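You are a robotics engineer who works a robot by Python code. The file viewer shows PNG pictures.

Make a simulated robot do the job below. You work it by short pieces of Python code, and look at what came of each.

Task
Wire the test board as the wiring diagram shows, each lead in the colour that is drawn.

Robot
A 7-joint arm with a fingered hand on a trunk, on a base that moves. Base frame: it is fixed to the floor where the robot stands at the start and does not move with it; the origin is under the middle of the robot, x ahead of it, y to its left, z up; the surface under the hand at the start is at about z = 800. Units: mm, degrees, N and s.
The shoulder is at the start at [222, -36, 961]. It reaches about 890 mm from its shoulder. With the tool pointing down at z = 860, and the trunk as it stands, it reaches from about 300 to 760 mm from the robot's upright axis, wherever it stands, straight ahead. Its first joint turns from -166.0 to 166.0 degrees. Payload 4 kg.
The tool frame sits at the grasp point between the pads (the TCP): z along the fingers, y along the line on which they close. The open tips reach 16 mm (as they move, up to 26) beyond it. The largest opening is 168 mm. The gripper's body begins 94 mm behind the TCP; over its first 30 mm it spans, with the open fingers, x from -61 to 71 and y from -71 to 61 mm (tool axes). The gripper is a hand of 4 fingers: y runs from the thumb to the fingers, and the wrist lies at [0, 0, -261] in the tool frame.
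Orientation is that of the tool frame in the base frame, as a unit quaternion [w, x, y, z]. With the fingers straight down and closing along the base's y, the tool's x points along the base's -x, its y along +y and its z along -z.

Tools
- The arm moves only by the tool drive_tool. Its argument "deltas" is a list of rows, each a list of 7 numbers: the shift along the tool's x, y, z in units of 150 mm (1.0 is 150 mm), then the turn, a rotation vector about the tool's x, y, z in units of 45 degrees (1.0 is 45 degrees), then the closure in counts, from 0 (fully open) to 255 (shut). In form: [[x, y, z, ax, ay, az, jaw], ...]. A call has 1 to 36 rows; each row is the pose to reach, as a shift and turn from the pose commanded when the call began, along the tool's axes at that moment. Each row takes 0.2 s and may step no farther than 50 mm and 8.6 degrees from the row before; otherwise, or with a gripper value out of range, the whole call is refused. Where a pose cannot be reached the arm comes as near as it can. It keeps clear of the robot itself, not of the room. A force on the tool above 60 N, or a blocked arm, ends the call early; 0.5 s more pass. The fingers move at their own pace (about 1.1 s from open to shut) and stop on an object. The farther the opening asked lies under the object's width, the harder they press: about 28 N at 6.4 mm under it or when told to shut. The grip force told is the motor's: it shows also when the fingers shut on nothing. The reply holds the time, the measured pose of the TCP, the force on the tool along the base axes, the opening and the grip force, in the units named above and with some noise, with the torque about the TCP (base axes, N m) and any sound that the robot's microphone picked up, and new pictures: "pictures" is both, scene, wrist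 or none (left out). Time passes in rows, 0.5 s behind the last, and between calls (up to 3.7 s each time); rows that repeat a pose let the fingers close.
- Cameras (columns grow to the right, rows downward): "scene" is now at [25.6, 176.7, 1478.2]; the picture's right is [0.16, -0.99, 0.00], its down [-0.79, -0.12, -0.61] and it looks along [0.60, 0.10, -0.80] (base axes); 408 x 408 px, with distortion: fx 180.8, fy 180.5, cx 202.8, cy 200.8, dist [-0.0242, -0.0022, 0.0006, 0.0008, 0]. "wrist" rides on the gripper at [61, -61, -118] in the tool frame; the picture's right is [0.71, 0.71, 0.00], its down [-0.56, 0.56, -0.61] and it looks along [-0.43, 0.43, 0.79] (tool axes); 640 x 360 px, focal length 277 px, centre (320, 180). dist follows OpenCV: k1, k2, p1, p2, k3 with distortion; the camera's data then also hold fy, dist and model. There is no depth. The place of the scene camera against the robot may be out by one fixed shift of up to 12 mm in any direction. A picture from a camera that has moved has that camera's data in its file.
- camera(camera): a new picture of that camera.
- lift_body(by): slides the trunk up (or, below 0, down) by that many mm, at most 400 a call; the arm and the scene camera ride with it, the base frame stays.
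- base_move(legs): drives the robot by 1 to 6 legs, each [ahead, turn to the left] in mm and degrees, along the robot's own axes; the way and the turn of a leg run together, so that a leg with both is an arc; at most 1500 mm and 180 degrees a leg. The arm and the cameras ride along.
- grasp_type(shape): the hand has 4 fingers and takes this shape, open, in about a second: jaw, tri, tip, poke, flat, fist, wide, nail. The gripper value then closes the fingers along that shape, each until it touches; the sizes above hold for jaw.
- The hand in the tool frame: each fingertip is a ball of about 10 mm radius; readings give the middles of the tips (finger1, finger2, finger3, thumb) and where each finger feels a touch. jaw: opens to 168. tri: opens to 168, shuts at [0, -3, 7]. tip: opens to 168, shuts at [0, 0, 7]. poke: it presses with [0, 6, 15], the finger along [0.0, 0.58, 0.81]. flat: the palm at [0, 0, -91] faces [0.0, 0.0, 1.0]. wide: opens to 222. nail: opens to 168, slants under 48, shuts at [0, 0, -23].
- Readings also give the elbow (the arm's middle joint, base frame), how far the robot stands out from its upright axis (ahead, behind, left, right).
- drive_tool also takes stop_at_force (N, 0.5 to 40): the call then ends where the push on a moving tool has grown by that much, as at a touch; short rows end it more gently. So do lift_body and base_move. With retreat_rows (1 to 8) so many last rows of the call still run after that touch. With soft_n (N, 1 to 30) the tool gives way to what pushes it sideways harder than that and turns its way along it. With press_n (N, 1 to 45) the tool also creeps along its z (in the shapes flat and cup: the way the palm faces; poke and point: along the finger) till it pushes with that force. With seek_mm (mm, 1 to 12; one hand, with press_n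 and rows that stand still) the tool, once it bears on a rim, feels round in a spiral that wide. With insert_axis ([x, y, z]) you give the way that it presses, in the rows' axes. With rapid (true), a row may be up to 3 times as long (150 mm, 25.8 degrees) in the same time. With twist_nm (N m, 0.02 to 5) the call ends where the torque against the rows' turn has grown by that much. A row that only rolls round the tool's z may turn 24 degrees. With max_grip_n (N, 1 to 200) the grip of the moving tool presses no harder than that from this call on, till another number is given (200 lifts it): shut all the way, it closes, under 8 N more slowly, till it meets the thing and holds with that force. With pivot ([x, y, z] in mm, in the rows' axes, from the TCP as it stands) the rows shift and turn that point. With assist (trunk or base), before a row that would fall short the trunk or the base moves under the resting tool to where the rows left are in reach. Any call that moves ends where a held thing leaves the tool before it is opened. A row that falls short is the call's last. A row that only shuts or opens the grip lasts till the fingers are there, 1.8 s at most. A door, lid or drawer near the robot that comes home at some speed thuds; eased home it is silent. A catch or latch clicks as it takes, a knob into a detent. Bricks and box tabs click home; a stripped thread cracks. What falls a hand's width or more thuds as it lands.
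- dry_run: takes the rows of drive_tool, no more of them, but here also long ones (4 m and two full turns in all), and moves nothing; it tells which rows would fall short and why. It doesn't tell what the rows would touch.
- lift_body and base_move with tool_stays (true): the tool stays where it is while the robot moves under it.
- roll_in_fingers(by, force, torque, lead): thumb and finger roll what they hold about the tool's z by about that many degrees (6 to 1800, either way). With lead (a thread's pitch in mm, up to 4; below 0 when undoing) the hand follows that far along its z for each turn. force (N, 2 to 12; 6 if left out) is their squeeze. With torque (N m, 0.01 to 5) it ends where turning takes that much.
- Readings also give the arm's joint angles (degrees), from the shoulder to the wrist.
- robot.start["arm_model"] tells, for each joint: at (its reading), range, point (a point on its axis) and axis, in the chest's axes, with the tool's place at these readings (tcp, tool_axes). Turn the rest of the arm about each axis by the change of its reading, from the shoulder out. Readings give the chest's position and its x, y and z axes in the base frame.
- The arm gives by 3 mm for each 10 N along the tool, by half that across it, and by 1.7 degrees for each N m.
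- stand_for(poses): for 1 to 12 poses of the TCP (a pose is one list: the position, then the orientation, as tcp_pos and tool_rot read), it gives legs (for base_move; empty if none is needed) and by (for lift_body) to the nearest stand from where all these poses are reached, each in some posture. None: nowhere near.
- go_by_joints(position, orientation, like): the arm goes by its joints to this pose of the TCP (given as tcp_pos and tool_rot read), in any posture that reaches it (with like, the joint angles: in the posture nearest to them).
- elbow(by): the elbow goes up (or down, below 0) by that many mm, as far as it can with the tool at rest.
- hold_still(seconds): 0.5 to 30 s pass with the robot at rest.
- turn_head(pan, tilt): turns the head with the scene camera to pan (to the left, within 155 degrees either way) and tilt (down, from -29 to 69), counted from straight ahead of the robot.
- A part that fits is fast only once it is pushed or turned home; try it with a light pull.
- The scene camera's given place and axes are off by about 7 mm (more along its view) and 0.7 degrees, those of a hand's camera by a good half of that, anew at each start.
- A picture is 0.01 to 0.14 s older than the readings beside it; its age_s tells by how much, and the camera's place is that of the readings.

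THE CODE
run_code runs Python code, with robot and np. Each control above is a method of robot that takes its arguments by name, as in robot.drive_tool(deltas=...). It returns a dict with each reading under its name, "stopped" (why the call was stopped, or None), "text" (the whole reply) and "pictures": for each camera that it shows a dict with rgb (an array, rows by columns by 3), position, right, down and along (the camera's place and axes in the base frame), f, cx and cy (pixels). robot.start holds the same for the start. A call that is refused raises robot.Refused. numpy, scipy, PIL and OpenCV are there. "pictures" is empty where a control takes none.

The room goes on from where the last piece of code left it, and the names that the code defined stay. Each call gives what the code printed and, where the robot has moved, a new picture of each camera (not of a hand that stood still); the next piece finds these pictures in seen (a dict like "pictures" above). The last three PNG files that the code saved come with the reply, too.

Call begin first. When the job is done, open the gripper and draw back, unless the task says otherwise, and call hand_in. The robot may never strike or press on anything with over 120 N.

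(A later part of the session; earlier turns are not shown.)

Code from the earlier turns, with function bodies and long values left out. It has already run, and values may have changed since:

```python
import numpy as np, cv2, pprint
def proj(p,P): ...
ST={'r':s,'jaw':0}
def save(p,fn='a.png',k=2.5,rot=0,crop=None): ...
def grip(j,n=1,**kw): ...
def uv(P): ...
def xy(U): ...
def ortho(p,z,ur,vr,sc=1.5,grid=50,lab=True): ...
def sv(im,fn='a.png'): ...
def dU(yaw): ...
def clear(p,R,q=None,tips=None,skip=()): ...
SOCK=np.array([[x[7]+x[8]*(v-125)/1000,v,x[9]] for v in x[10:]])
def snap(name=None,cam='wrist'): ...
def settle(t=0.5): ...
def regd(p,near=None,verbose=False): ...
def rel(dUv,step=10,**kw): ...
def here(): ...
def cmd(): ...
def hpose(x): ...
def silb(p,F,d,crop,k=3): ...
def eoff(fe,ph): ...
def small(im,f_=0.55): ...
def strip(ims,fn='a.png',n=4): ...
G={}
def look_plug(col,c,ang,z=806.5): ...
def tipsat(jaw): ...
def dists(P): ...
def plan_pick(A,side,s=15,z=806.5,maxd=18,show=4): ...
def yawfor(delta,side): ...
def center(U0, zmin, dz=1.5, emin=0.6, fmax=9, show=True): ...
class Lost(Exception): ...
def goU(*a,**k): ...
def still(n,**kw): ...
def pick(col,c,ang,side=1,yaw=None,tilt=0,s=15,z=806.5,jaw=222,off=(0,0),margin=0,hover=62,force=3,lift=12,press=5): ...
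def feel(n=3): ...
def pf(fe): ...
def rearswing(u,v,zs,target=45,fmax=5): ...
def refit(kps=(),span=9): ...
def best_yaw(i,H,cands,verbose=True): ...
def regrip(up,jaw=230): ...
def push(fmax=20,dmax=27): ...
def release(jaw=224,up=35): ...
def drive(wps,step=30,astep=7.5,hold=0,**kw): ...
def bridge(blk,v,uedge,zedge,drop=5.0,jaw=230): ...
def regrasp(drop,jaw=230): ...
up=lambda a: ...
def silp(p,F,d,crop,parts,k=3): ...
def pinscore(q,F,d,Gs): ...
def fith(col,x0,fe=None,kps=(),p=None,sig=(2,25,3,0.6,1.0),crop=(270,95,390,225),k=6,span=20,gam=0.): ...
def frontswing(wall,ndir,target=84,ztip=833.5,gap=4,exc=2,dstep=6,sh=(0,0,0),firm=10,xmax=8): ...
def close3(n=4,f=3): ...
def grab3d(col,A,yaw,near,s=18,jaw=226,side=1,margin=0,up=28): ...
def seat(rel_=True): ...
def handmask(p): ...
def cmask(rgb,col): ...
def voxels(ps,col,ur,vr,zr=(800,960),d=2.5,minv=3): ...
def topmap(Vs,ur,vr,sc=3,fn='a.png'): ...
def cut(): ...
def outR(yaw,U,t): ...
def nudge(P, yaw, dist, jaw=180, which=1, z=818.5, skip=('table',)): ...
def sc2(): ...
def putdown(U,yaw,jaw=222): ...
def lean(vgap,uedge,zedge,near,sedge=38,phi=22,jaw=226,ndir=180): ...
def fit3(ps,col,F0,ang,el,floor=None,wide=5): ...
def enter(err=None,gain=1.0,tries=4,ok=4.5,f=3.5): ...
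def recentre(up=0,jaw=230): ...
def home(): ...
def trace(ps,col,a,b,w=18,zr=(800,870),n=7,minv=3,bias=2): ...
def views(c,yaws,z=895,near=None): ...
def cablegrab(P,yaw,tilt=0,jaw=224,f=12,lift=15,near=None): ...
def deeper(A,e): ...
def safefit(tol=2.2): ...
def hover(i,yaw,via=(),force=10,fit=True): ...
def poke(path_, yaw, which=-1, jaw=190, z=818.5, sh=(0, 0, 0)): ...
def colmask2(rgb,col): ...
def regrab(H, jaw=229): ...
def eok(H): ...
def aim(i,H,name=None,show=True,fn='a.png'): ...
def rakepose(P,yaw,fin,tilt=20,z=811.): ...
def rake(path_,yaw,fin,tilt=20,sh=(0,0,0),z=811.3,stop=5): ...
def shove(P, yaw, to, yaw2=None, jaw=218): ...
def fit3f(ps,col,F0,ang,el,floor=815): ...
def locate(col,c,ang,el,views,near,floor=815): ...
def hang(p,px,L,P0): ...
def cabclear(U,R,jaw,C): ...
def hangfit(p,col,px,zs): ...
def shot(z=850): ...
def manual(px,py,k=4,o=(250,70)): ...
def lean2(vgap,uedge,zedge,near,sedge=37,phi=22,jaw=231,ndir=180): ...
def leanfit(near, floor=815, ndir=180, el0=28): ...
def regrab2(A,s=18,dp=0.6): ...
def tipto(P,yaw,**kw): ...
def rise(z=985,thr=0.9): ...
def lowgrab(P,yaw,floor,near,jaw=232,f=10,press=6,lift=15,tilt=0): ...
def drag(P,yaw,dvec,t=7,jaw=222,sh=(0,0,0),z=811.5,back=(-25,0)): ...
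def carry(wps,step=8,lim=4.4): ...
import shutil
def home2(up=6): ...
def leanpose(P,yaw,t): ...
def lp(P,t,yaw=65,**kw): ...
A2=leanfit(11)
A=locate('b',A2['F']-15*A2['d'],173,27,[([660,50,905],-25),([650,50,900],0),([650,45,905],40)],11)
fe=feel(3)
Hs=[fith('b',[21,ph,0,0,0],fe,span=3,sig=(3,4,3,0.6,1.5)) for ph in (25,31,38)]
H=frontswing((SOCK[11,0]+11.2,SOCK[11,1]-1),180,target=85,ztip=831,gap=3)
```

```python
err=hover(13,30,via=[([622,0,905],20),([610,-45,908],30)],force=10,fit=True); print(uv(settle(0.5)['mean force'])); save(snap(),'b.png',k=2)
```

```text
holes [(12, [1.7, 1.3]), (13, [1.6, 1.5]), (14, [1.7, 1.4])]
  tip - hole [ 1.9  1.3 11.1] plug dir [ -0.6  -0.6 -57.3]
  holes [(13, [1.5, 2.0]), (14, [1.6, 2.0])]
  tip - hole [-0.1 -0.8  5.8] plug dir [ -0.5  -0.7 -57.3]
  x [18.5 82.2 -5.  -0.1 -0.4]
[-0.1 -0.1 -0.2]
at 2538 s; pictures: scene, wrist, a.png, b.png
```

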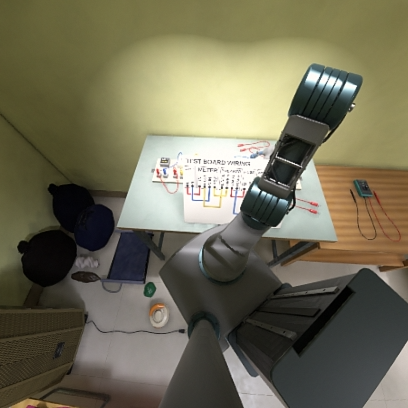

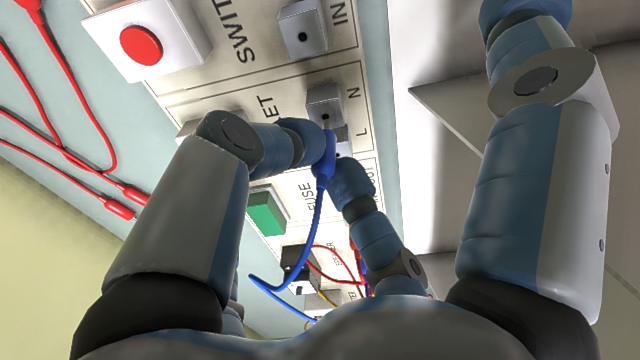

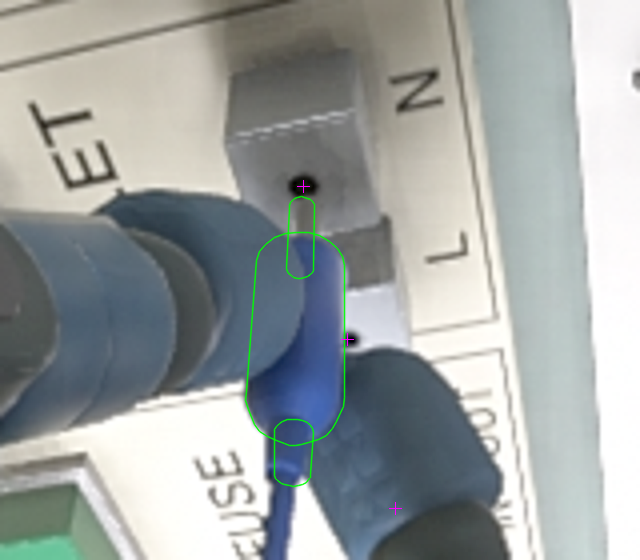

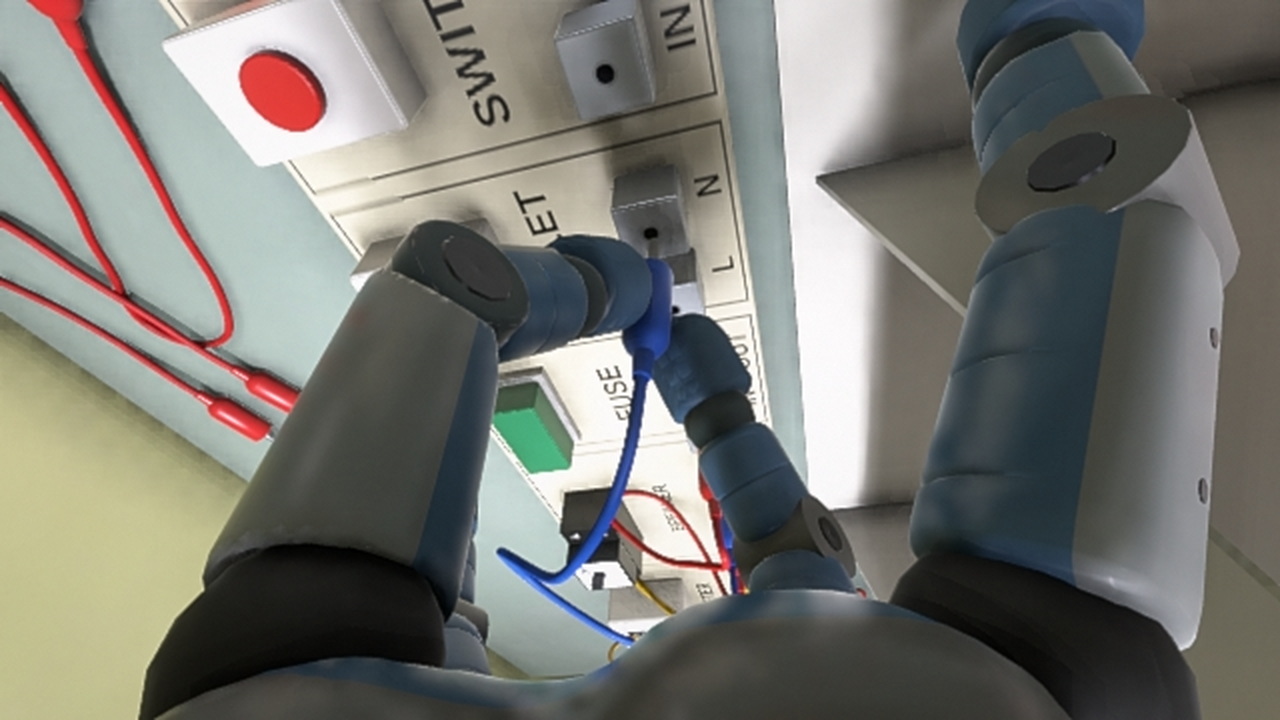

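```python
d=enter(tries=3)
if d>=4.5:
    ok=home(); print(ok)
    if ok: print(rise(975)); save(snap(),'a.png',k=2)
```

```text
STOPPED stopped in row 19: the force on the tool changed by as much as was ask
  depth 7.4 F [ 0.2  0.2 -1.1] off [-0.2 -0.8] y 0.0 chord 12.4 dist 27.1 zc 6.6
  holes [(13, [1.7, 3.6]), (14, [1.1, 2.2])]
  using last offset [1.5 2.  0. ]
  tip - hole [-0.5 -0.1 -7.4] plug dir [ -0.6  -0.7 -57.3]
  push (cmd depth, depth, Fz, Fside) [(8.6, 7.9, 1.6, 0.9), (10.4, 9.9, 2.3, 0.9), (12.4, 10.6, 4.1, 0.6), (14.4, 11.6, 6.6, 1.3), (16.4, 12.0, 7.7, 1.1), (18.4, 14.5, 10.6, 0.7), (20.4, 17.2, 8.2, 0.5), (22.4, 18.4, 12.1, 0.1), (24.4, 18.8, 16.3, 0.6), (26.4, 17.4, 19.2, 0.4)]
  touch [None, [0.2, 6.4, 6.6], None, [-0.4, -5.8, 6.4]]
t 2556.2 U [593.9 -49.4 896.4] yaw 29.7 zaxis [  3.7   7.5 -56.7] F [ 0.   0.2 -0.3] gap 34.6 gf 0.0 J [78.3, -11.8, 11.8, 129.2, -10.8, 38.6, -140.5] trunk 1.0 [(16.0, 'plugs', 'f1'), (32.4, 'card', 'palm')]
True
True
at 2564 s; pictures: scene, wrist, b.png, a.png
```

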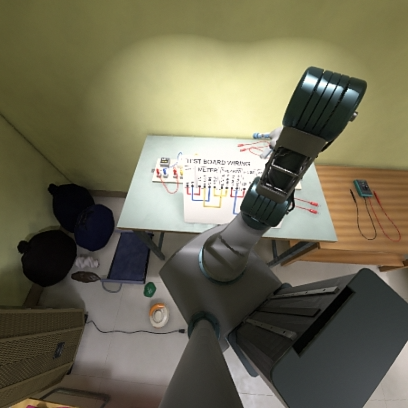

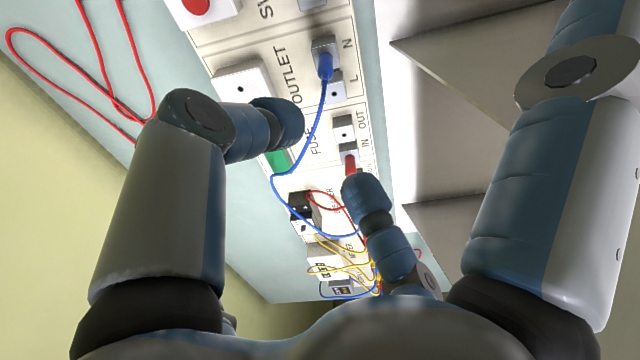

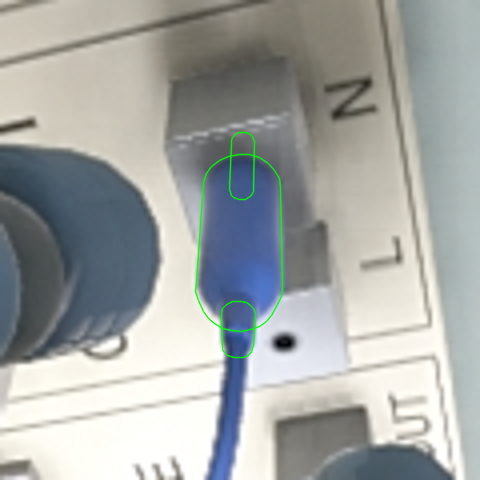

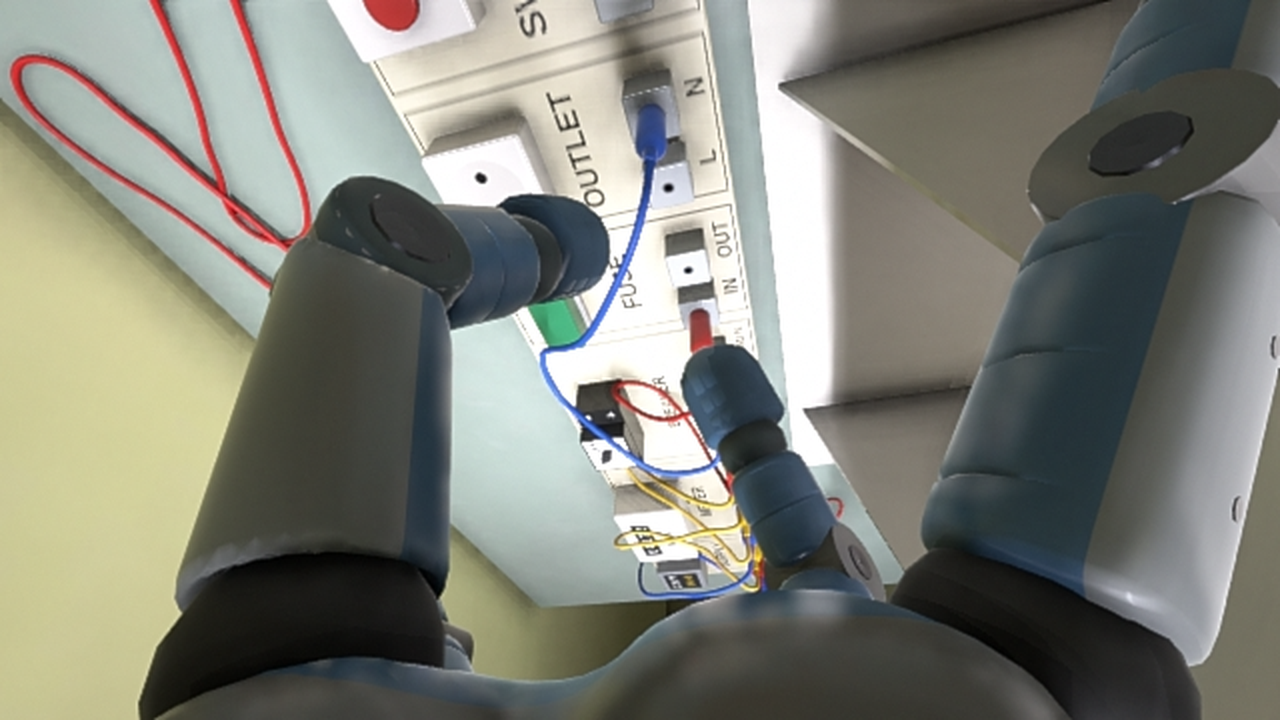

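```python
grip(165,max_grip_n=200); goU([720,-50,980],20,step=25,margin=4); goU([770,-60,960],-70,step=25,margin=4); goU([800,-40,880],-75,step=20,hold=1,margin=3); p1=snap()
goU([790,-110,900],-70,step=20,hold=1,margin=3); p2=snap()
sv(ortho(p1,804,(740,915),(-150,90),sc=5),'a.png'); sv(ortho(p2,805,(700,900),(-230,10),sc=5),'b.png')
```

```text
at 2572 s; pictures: scene, wrist, a.png, b.png
```

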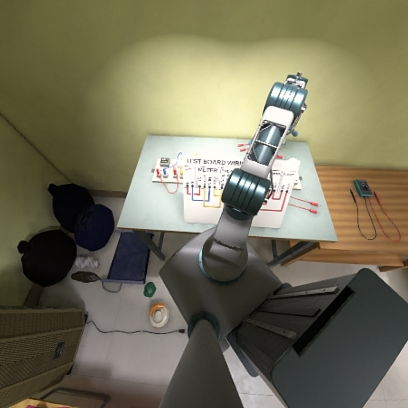

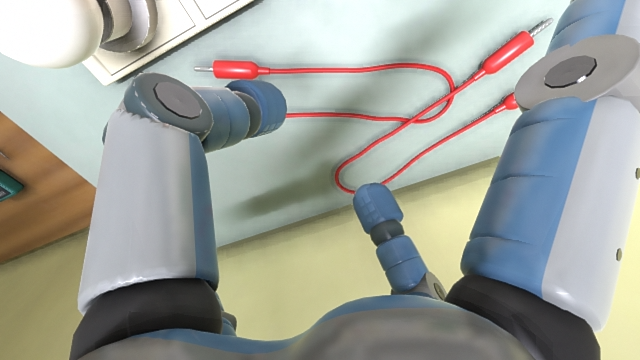

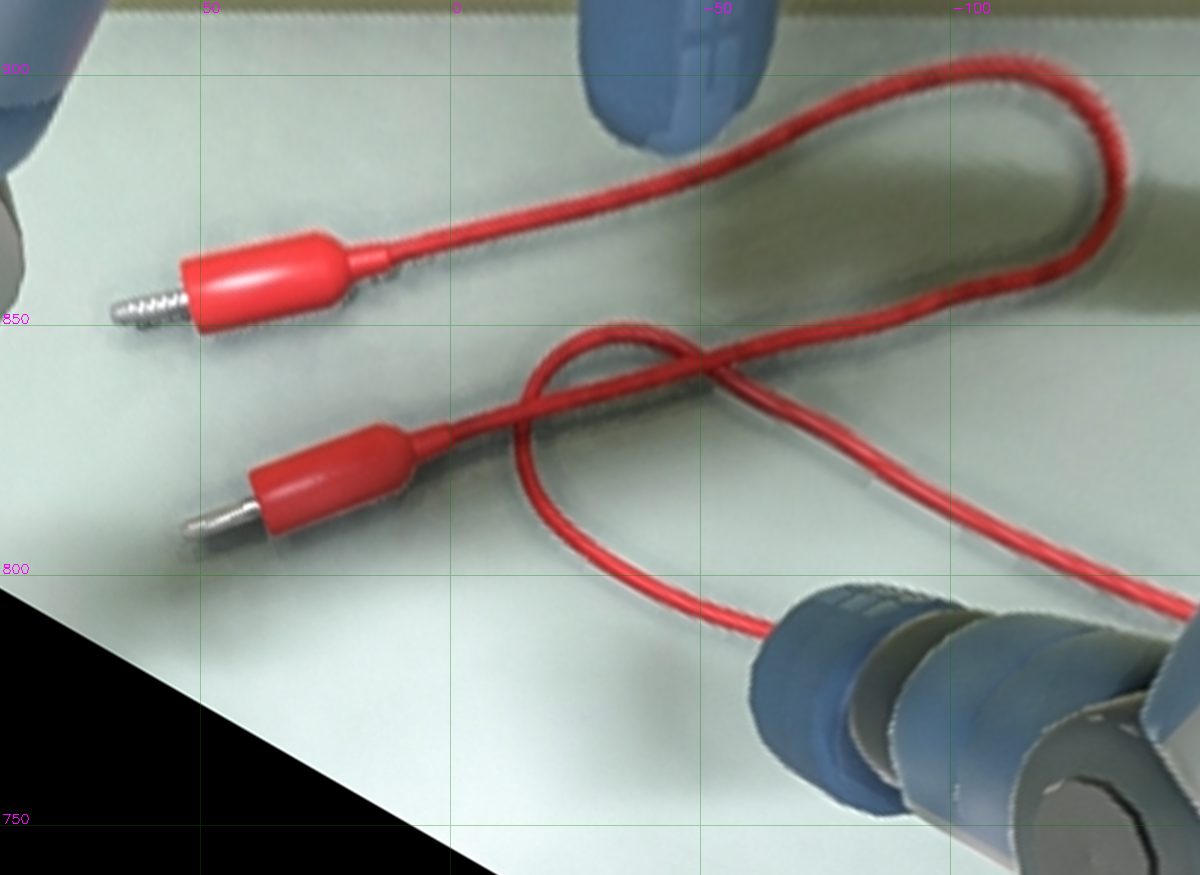

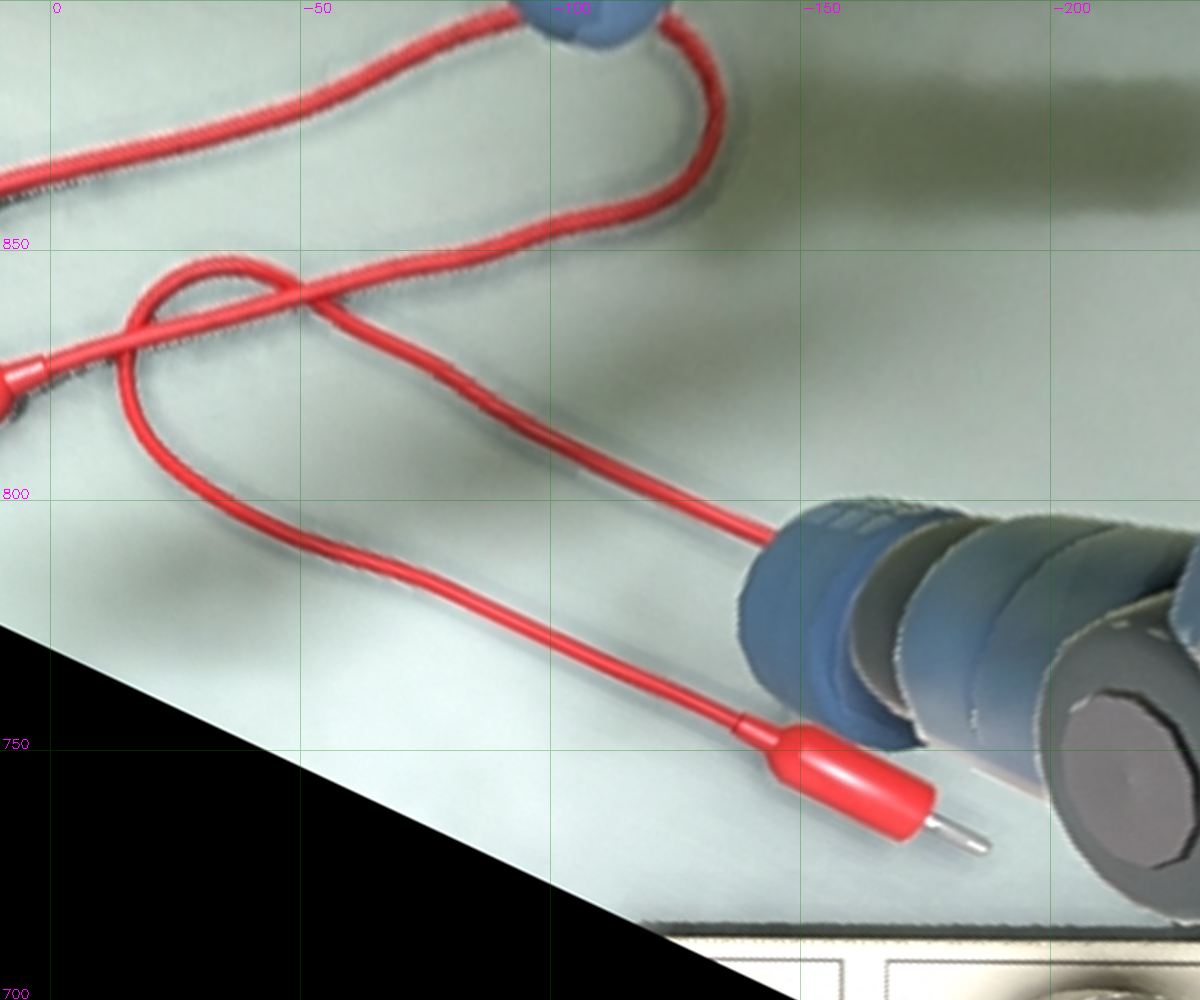

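```python
grip(165,max_grip_n=200); goU([805,20,885],-72,margin=3)
H=pick('r',(815,25),108,side=1,s=16,jaw=224,press=6.5); print(G['fe']['off']); shutil.copy('a.png','b.png')
if G['fe']['off'][1]<3.4:
    carry([([795,15,870],-65),([755,-25,900],-40),([705,-80,905],-15),([650,-112,890],0)]); H=refit()
```

```text
plug F [813.4  35.4 806.5] ang 110.1 fill 0.92 cmd-cam [-0.  -1.2 -0.8]
  clear [(31.1, 'wall', 'wrist'), (45.6, 'board', 'f0'), (53.4, 'outlet', 'f3')]
STOPPED stopped in row 9: the force on the tool changed by as much as was aske
  down at [819.1  20.1 816.8] [None, [0.1, 3.1, 7.0], None, [0.5, -7.4, 9.3]]
STOPPED stopped in row 3: the held thing left the tool; the commanded pose is 
  press [-0.2 -0.3  2.2] [None, [1.4, 19.3, 17.7], None, [0.8, -19.6, 16.3]]
  press [0.6 0.4 3.7] [None, [1.2, 20.6, 18.4], None, [0.5, -20.1, 17.1]]
  press [0.7 0.2 8.4] [None, [2.2, 20.6, 17.4], None, [1.3, -19.6, 17.9]]
  gap 7.0 gf 2.7 tips [-0.7, 13.4, 7.1] [0.5, -11.4, 6.8] idle [116.3, -0.2, -6.4] touch [None, [1.3, 9.8, 11.8], None, [0.7, -9.0, 14.9]] meanF [-1.85, -0.23, 9.33]
  gap 5.7 gf 3.2 tips [-0.7, 13.4, 7.1] [-0.1, -10.8, 6.9] idle [112.8, 0.5, -2.5] touch [None, [-0.2, 6.8, 9.4], None, [0.2, -3.9, 10.0]] meanF [0.19, -0.3, -0.34]
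  held [18.2  2.3  1.2  1.3  3.8] off [-0.   2.7] chord 10.799999999999999
[-0.   2.7]
[795, 15, 870] -65 [ 0.2 -1.2 -0.3] off [-0.2  2.4] y 1.5 chord 11.2 dist 24.2 zc 7.0
[755, -25, 900] -40 [ 0.3 -0.6 -0.1] off [-0.1  2.5] y 0.9 chord 11.7 dist 24.5 zc 6.6
[705, -80, 905] -15 [0.1 0.7 0.7] off [0.  2.3] y 0.6 chord 10.1 dist 24.5 zc 6.6
[650, -112, 890] 0 [ 0.1  0.2 -0.7] off [-0.5  2.5] y 0.8 chord 9.2 dist 24.5 zc 6.6
  refit [18.  -1.7  1.6  1.   4.3] tip [34.1  2.  10.2] off [-0.4  2.7] y 0.9 chord 9.2 dist 24.5 zc 6.6
at 2597 s; pictures: scene, wrist, b.png, a.png
```

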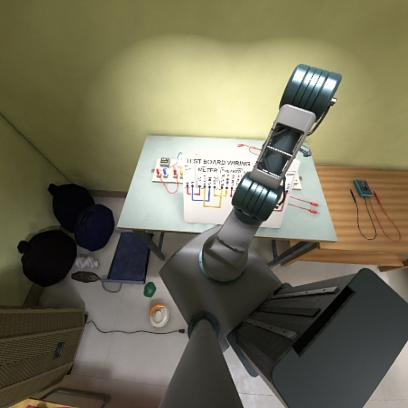

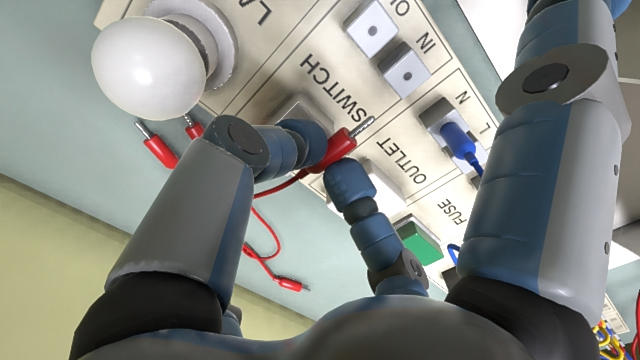

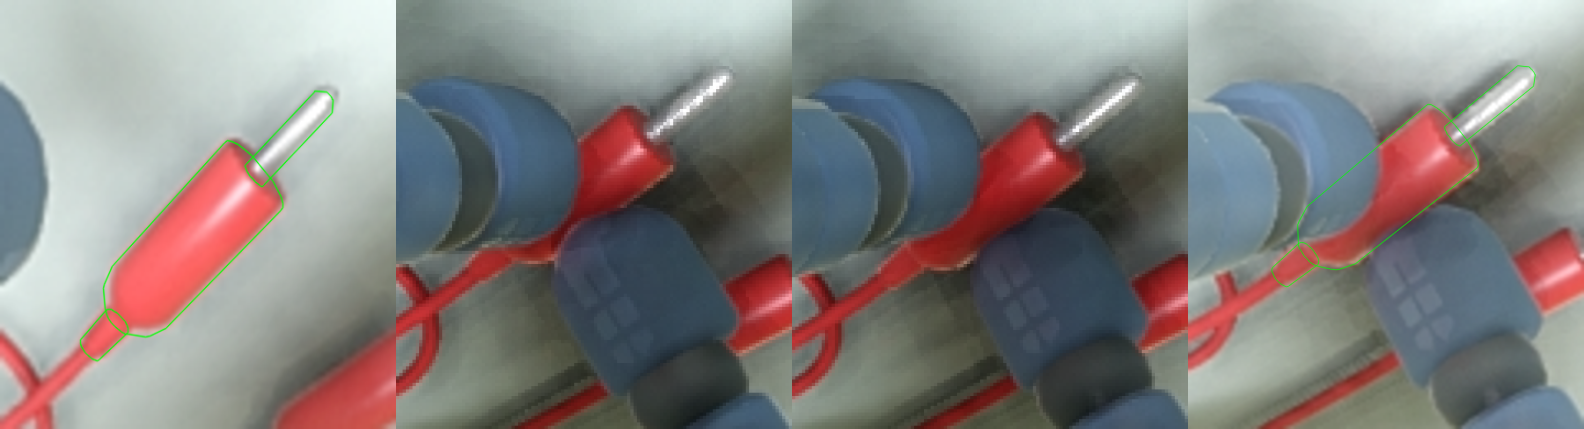

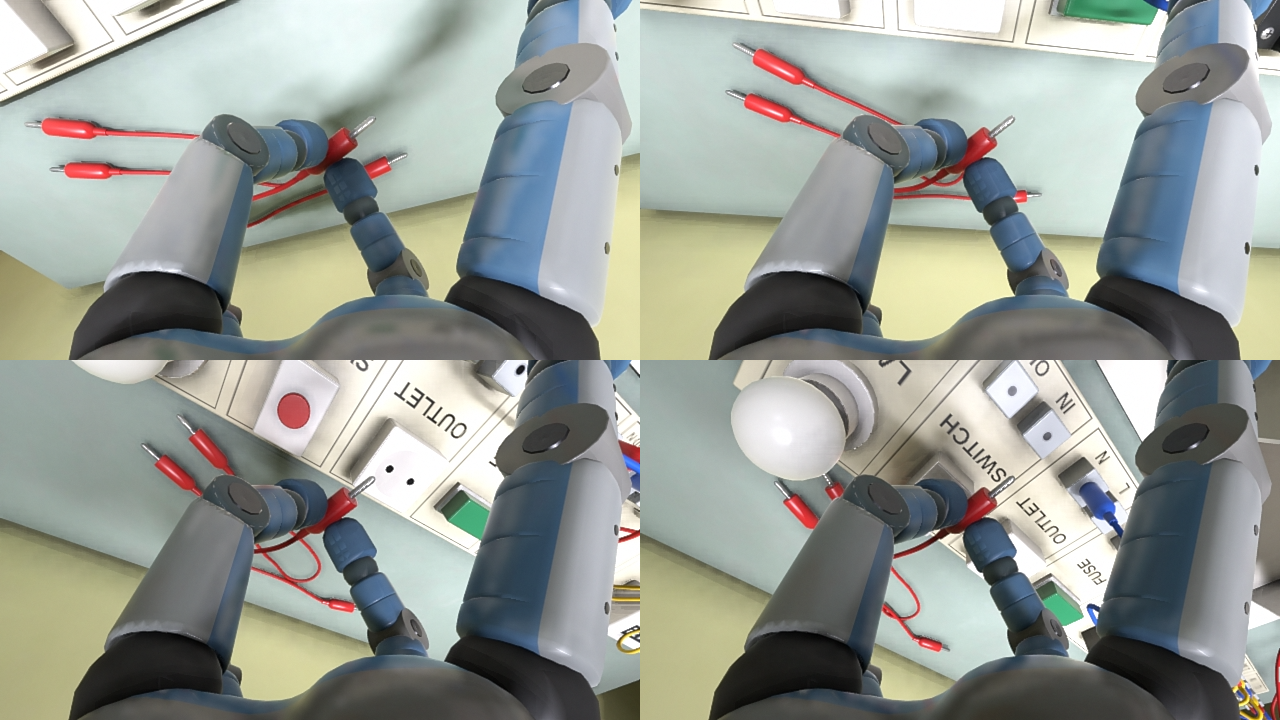

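```python
lean2(-112.5,652,842,14,sedge=36); A=leanfit(14,el0=34); strip(G['ims']+[A['im']])
```

```text
lean shift [-1. -1. -0.] z 848.3 [-0.1, 0.2, 0.1, 0.2, -0.0] off [-0.6  2.7] y 1.1 chord 10.3 dist 24.1 zc 7.2
  gap 15.2 gf 0.1 tips [-0.5, 17.0, 7.5] [0.0, -16.3, 7.4] idle [123.8, -0.1, -12.3] touch None meanF [0.36, -0.01, -0.05]
  F [ 621.3 -109.6  825. ] ang 171.8 el 35.6 tip [ 608.5 -107.8  815.7] relief [ 653.5 -114.3  848.3] cmd-true [-1.2 -1.5 -0.1]
at 2605 s; pictures: scene, wrist, a.png
```

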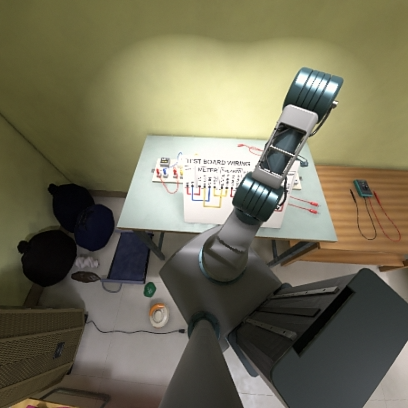

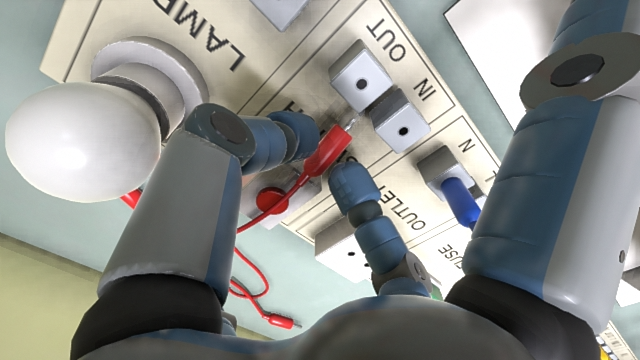

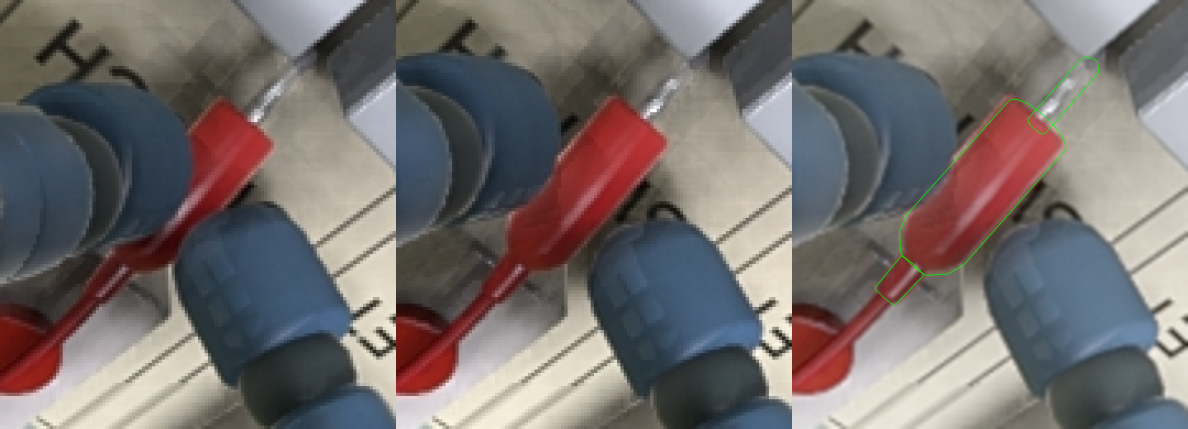

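```python
grip(222,n=2); rel([0,0,30],step=8); grip(200)
ps=[]
for U,y in [([640,-108,915],-25),([638,-108,910],5),([632,-108,925],50)]: goU(U,y,margin=3,hold=1,step=25); ps.append(regd(snap(),14))
A=fit3(ps,'r',A['F'],176,30,floor=815,wide=3)
```

```text
F [ 618.3 -113.5  831.2] ang 180.7 el 23.5 tip [ 603.6 -113.7  824.8] relief [ 655.  -113.   847.1]
at 2612 s; pictures: scene, wrist, b.png
```

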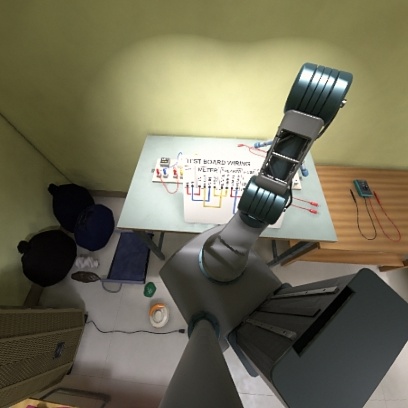

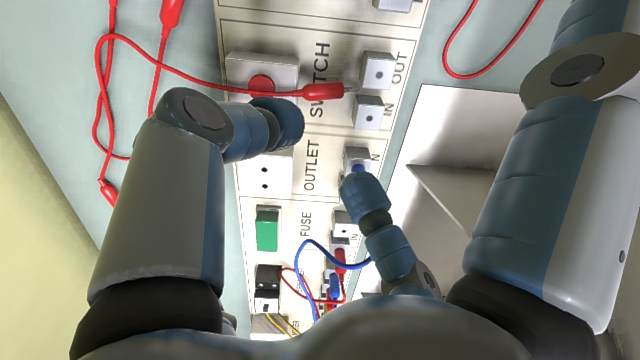

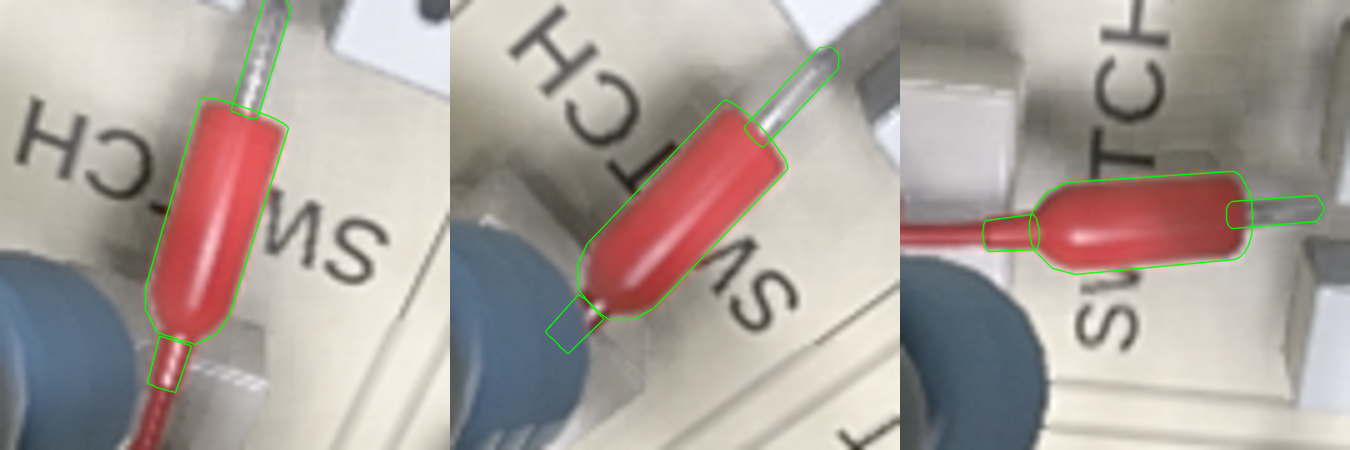

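```python
H=grab3d('r',deeper(A,1.5),A['ang']-180,14,s=19); 
if not eok(H): shutil.copy('a.png','b.png'); H=regrab(H); print(eok(H))
```

```text
clear [(1.0, 'lamp', 'f3'), (5.8, 'switch', 'f3'), (12.2, 'board', 'f1')]
  shift [-0.9 -1.7  0. ]
Traceback (most recent call last):
  File "code292", line 1, in <module>
    H=grab3d('r',deeper(A,1.5),A['ang']-180,14,s=19);
  File "code119", line 10, in grab3d
    goU(U+sh+[0,0,8],R,margin=margin,step=6); ST['blend']=False
    ~~~^^^^^^^^^^^^^^^^^^^^^^^^^^^^^^^^^^^^^
  File "code65", line 4, in goU
    r=_goU0(*a,**k)
  File "code15", line 63, in goU
    if d<margin or e>3: raise RuntimeError(f'unsafe {w[:3]} ik {e}')
                        ^^^^^^^^^^^^^^^^^^^^^^^^^^^^^^^^^^^^^^^^^^^^
RuntimeError: unsafe [(-0.3, 'lamp', 'f3'), (6.3, 'switch', 'f3'), (20.3, 'board', 'f3')] ik 0.01440689543517587
at 2616 s; pictures: scene, wrist
```

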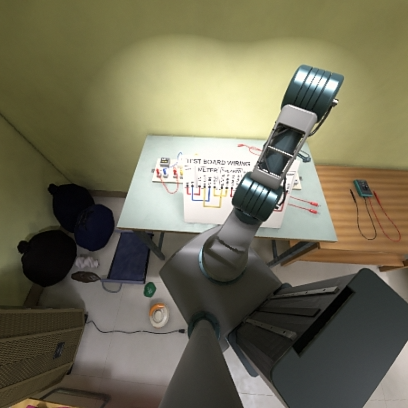

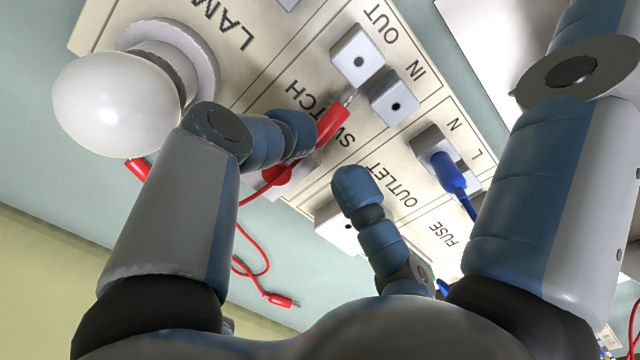

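```python
p=regd(snap(),14); 
def circ(p,c,r):
    im=p['rgb'].copy(); o=p['position']; a=xy(c)-o; a/=np.linalg.norm(a); e1=np.cross(a,[0,0,1]); e1/=np.linalg.norm(e1); e2=np.cross(a,e1); D=np.linalg.norm(xy(c)-o); k=np.sqrt(1-(r/D)**2)
    pts=np.array([xy(c)-a*r*r/D+r*k*(np.cos(t)*e1+np.sin(t)*e2) for t in np.linspace(0,6.283,60)]); cv2.polylines(im,[proj(p,pts).astype(np.int32)],True,(0,255,0),1); return im
sv(np.vstack([circ(p,[676,-198,873],28),circ(ps[0],[676,-198,873],28),circ(ps[1],[676,-198,873],28)]),'b.png')
_dists1=dists
def dists(P):
    D=_dists1(P); D['lamp']=np.hypot(np.hypot(P[:,0]-676,P[:,1]+198),np.maximum(P[:,2]-875,0))-29; return D
print(clear(xy([635,-115,844]),dU(0),tips=tipsat(226))[:3])
```

```text
[(7.0, 'switch', 'f1'), (8.9, 'lamp', 'f3'), (12.0, 'board', 'f1')]
at 2616 s; pictures: b.png
```

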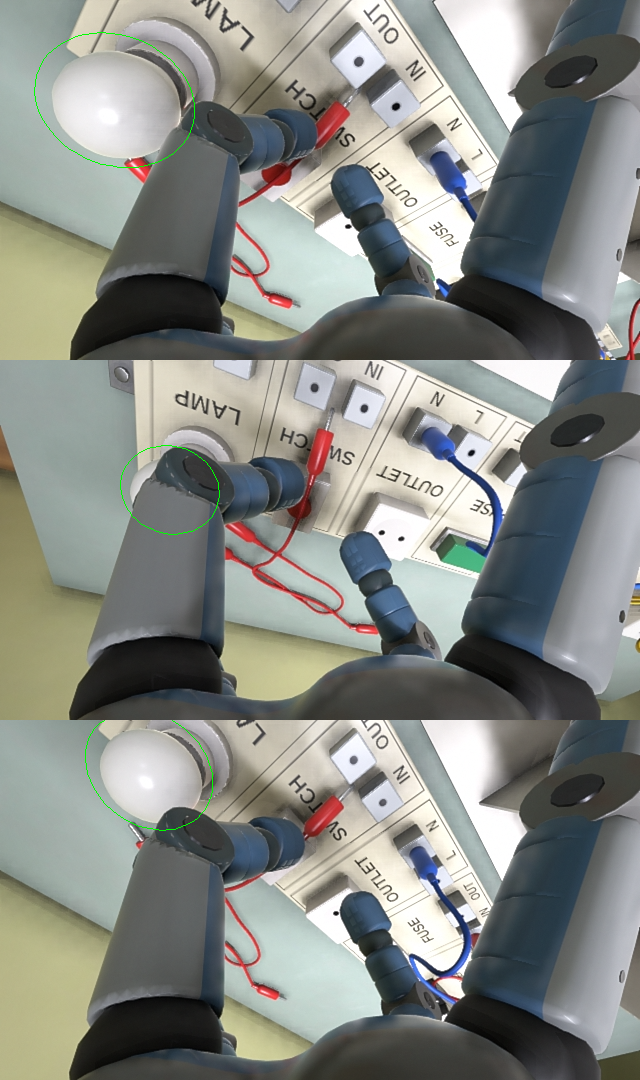

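```python
H=grab3d('r',deeper(A,1.5),A['ang']-180,14,s=19); 
if not eok(H): shutil.copy('a.png','b.png'); H=regrab(H); print(eok(H))
```

```text
clear [(5.8, 'switch', 'f3'), (8.3, 'lamp', 'f3'), (12.2, 'board', 'f1')]
  shift [-0.1 -1.7 -0. ]
  grabbed off [-1.  2.] y 1.7 chord 12.5 dist 25.8 zc 7.5 [20.1 25.2  1.   2.1  1.3]
  refit [19.6 23.9  0.5  0.6 -3.1] tip [33.8  0.9 18.5] off [ 0.6 -1. ] y 0.4 chord 13.9 dist 27.8 zc 7.0
False
at 2630 s; pictures: scene, wrist, b.png, a.png
```

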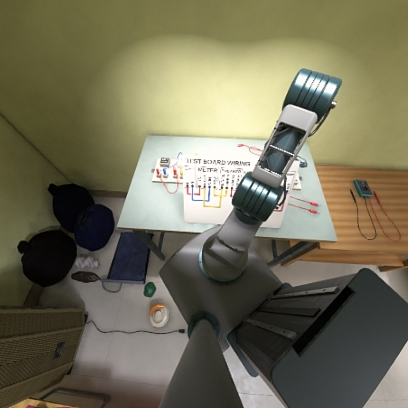

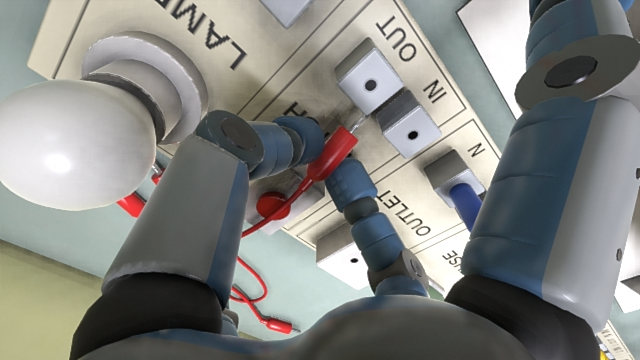

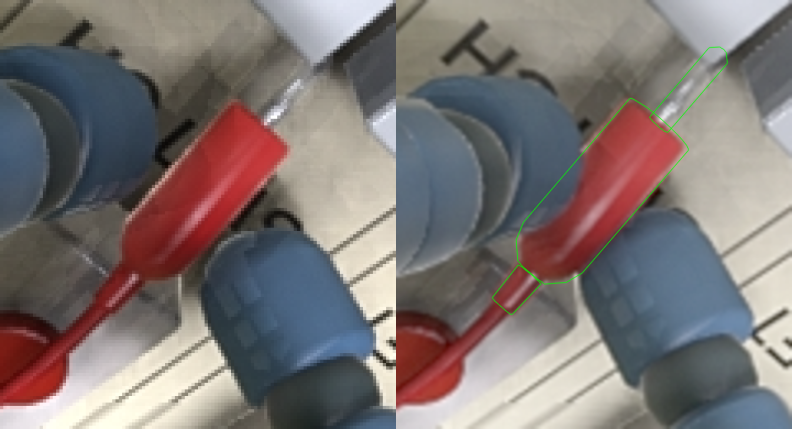

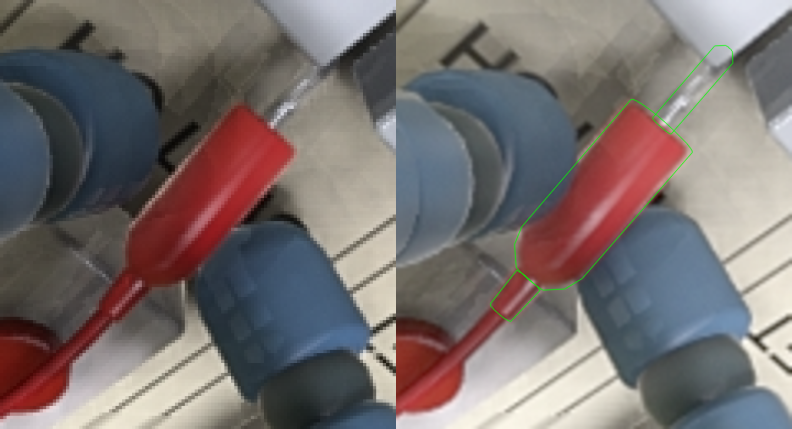

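```python
def regrab(H,jaw=229,gain=0.75):
    fe=feel(3); R=cmd()[1]; ph=np.radians(H['x'][1]); n=np.array([-np.sin(ph),0,np.cos(ph)]); e=gain*(0.6*eoff(fe,H['x'][1])+0.4*H['x'][4]+0.6); print('  move',round(e,1))
    ST['blend']=False; grip(jaw,n=1); rel(uv(R@(e*n)),step=3,hold=1); im0=cut(); close3(); ST['blend']=True
    x=H['x'].copy(); x[4]=0; G['H']=dict(x=x); H=refit(span=5); strip([im0,H['im']]); return H
H=regrab(G['H']); ok=eok(H); print(ok); shutil.copy('a.png','b.png')
if ok:
    rel([1,0,5]); rel([0,0,20],step=6,hold=1); H=refit(span=4)
    H=frontswing((SOCK[14,0]+11.2,SOCK[14,1]-2),180,target=85,ztip=831.5,gap=3)
    o=best_yaw(11,G['H'],[20,30,40,50,60,70])
```

```text
move -1.6
  refit [19.9 25.6 -0.   0.2 -2.1] tip [33.3  0.2 20.5] off [-0.2  0. ] y -0.5 chord 12.4 dist 28.6 zc 7.4
True
  refit [20.1 23.7 -0.2  0.5 -1.1] tip [33.5  0.3 20.4] off [0.2 0.1] y 0.0 chord 13.0 dist 28.6 zc 7.4
  swing a30+0:26 s20 e-2 F1.1 | a36+0:32 s20 e-2 F2.0 | a42+0:42 s19 e-2 F2.1 | a48+0:45 s19 e-2 F1.5 | a54+0:54 s19 e-1 F1.2 | a60+0:59 s19 e-1 F0.8 | a66+0:64 s18 e-1 F0.6 | a72+0:70 s18 e-1 F0.9 | a78+0:76 s18 e-0 F1.0 | a82+0:78 s18 e-1 F0.9 | a85+0:81 s18 e-0 F0.7 | a85+1:83 s18 e-0 F0.7 | a85+3:85 s19 e0 F1.2
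  refit [17.3 82.5 -1.   0.5 -0.5] tip [ 4.9 -0.1 39.8] off [-0.1  0.3] y -0.0 chord 11.8 dist 25.9 zc 7.0
   (20, (-2.2, 'plugs', 'f1'), -124, np.float64(0.0))
   (30, (-7.3, 'gusR', 'f0'), -133, np.float64(0.5))
   (40, (-10.0, 'gusR', 'f0'), -141, np.float64(0.2))
   (50, (-3.6, 'gusR', 'f0'), -149, np.float64(0.0))
   (60, (12.4, 'gusR', 'f0'), -157, np.float64(0.0))
   (70, (14.4, 'plugs', 'f0'), -164, np.float64(0.4))
at 2662 s; pictures: scene, wrist, b.png, a.png
```

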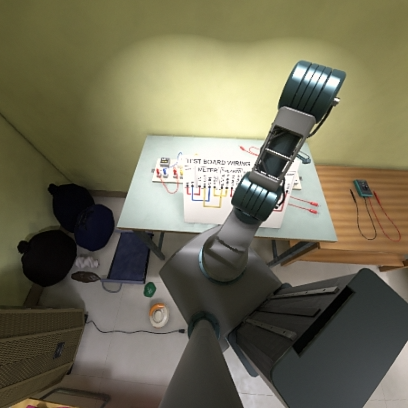

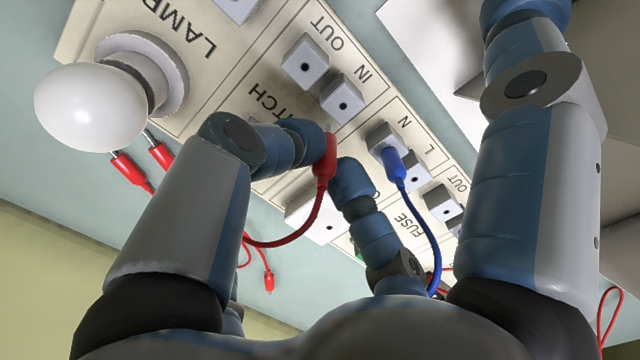

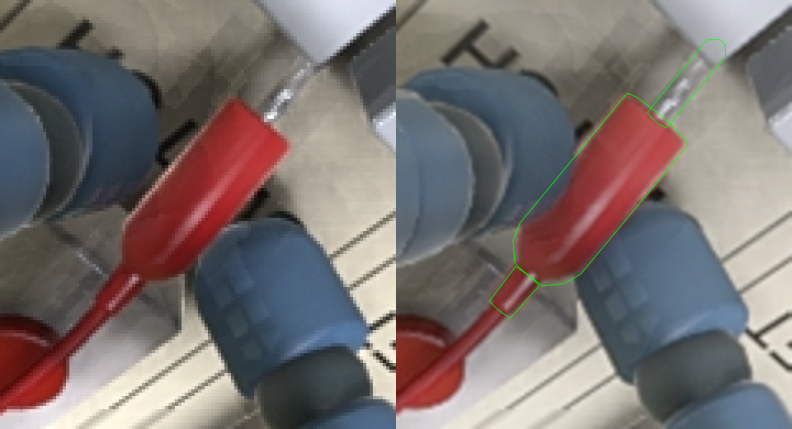

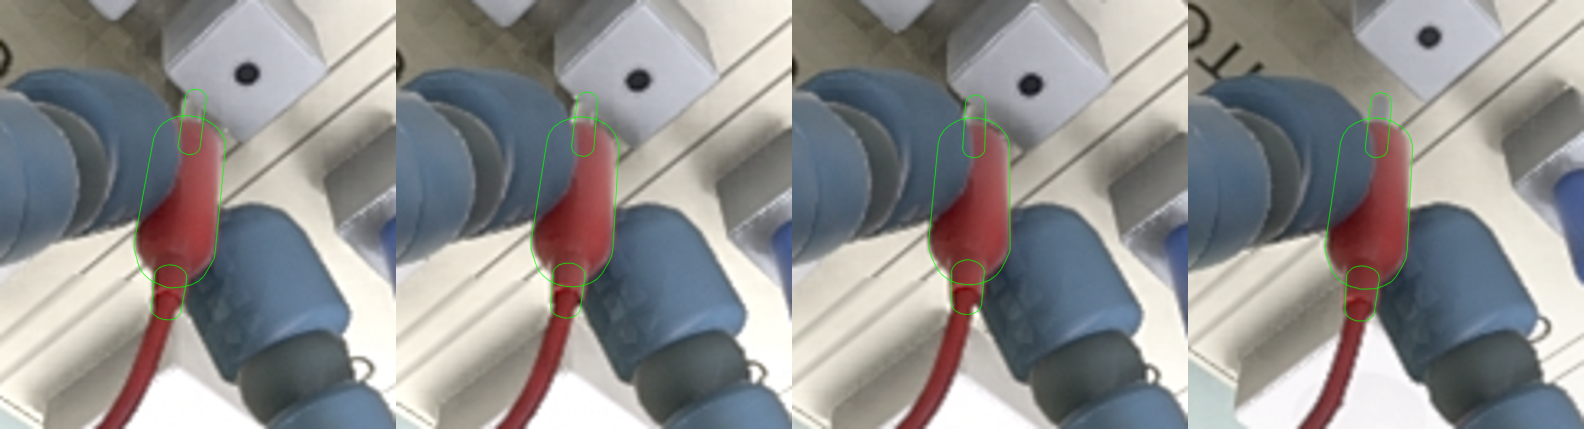

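```python
err=hover(11,63,via=[([630,-90,955],5),([640,-20,960],60),([620,37,960],63),([598,37,945],63)],force=10,fit=False); print(uv(settle(0.5)['mean force'])); save(snap(),'b.png',k=2)
```

```text
holes [(12, [0.1, 0.3])]
  tip - hole [ 1.   0.8 12.5] plug dir [  0.1   0.  -57.3]
  holes []
  using last offset [0.1 0.3 0. ]
  tip - hole [-1.4 -1.   4.9] plug dir [  0.    0.  -57.3]
  x [17.3 82.5 -1.   0.5 -0.5]
[-0.4  0.2 -0.6]
at 2674 s; pictures: scene, wrist, a.png, b.png
```

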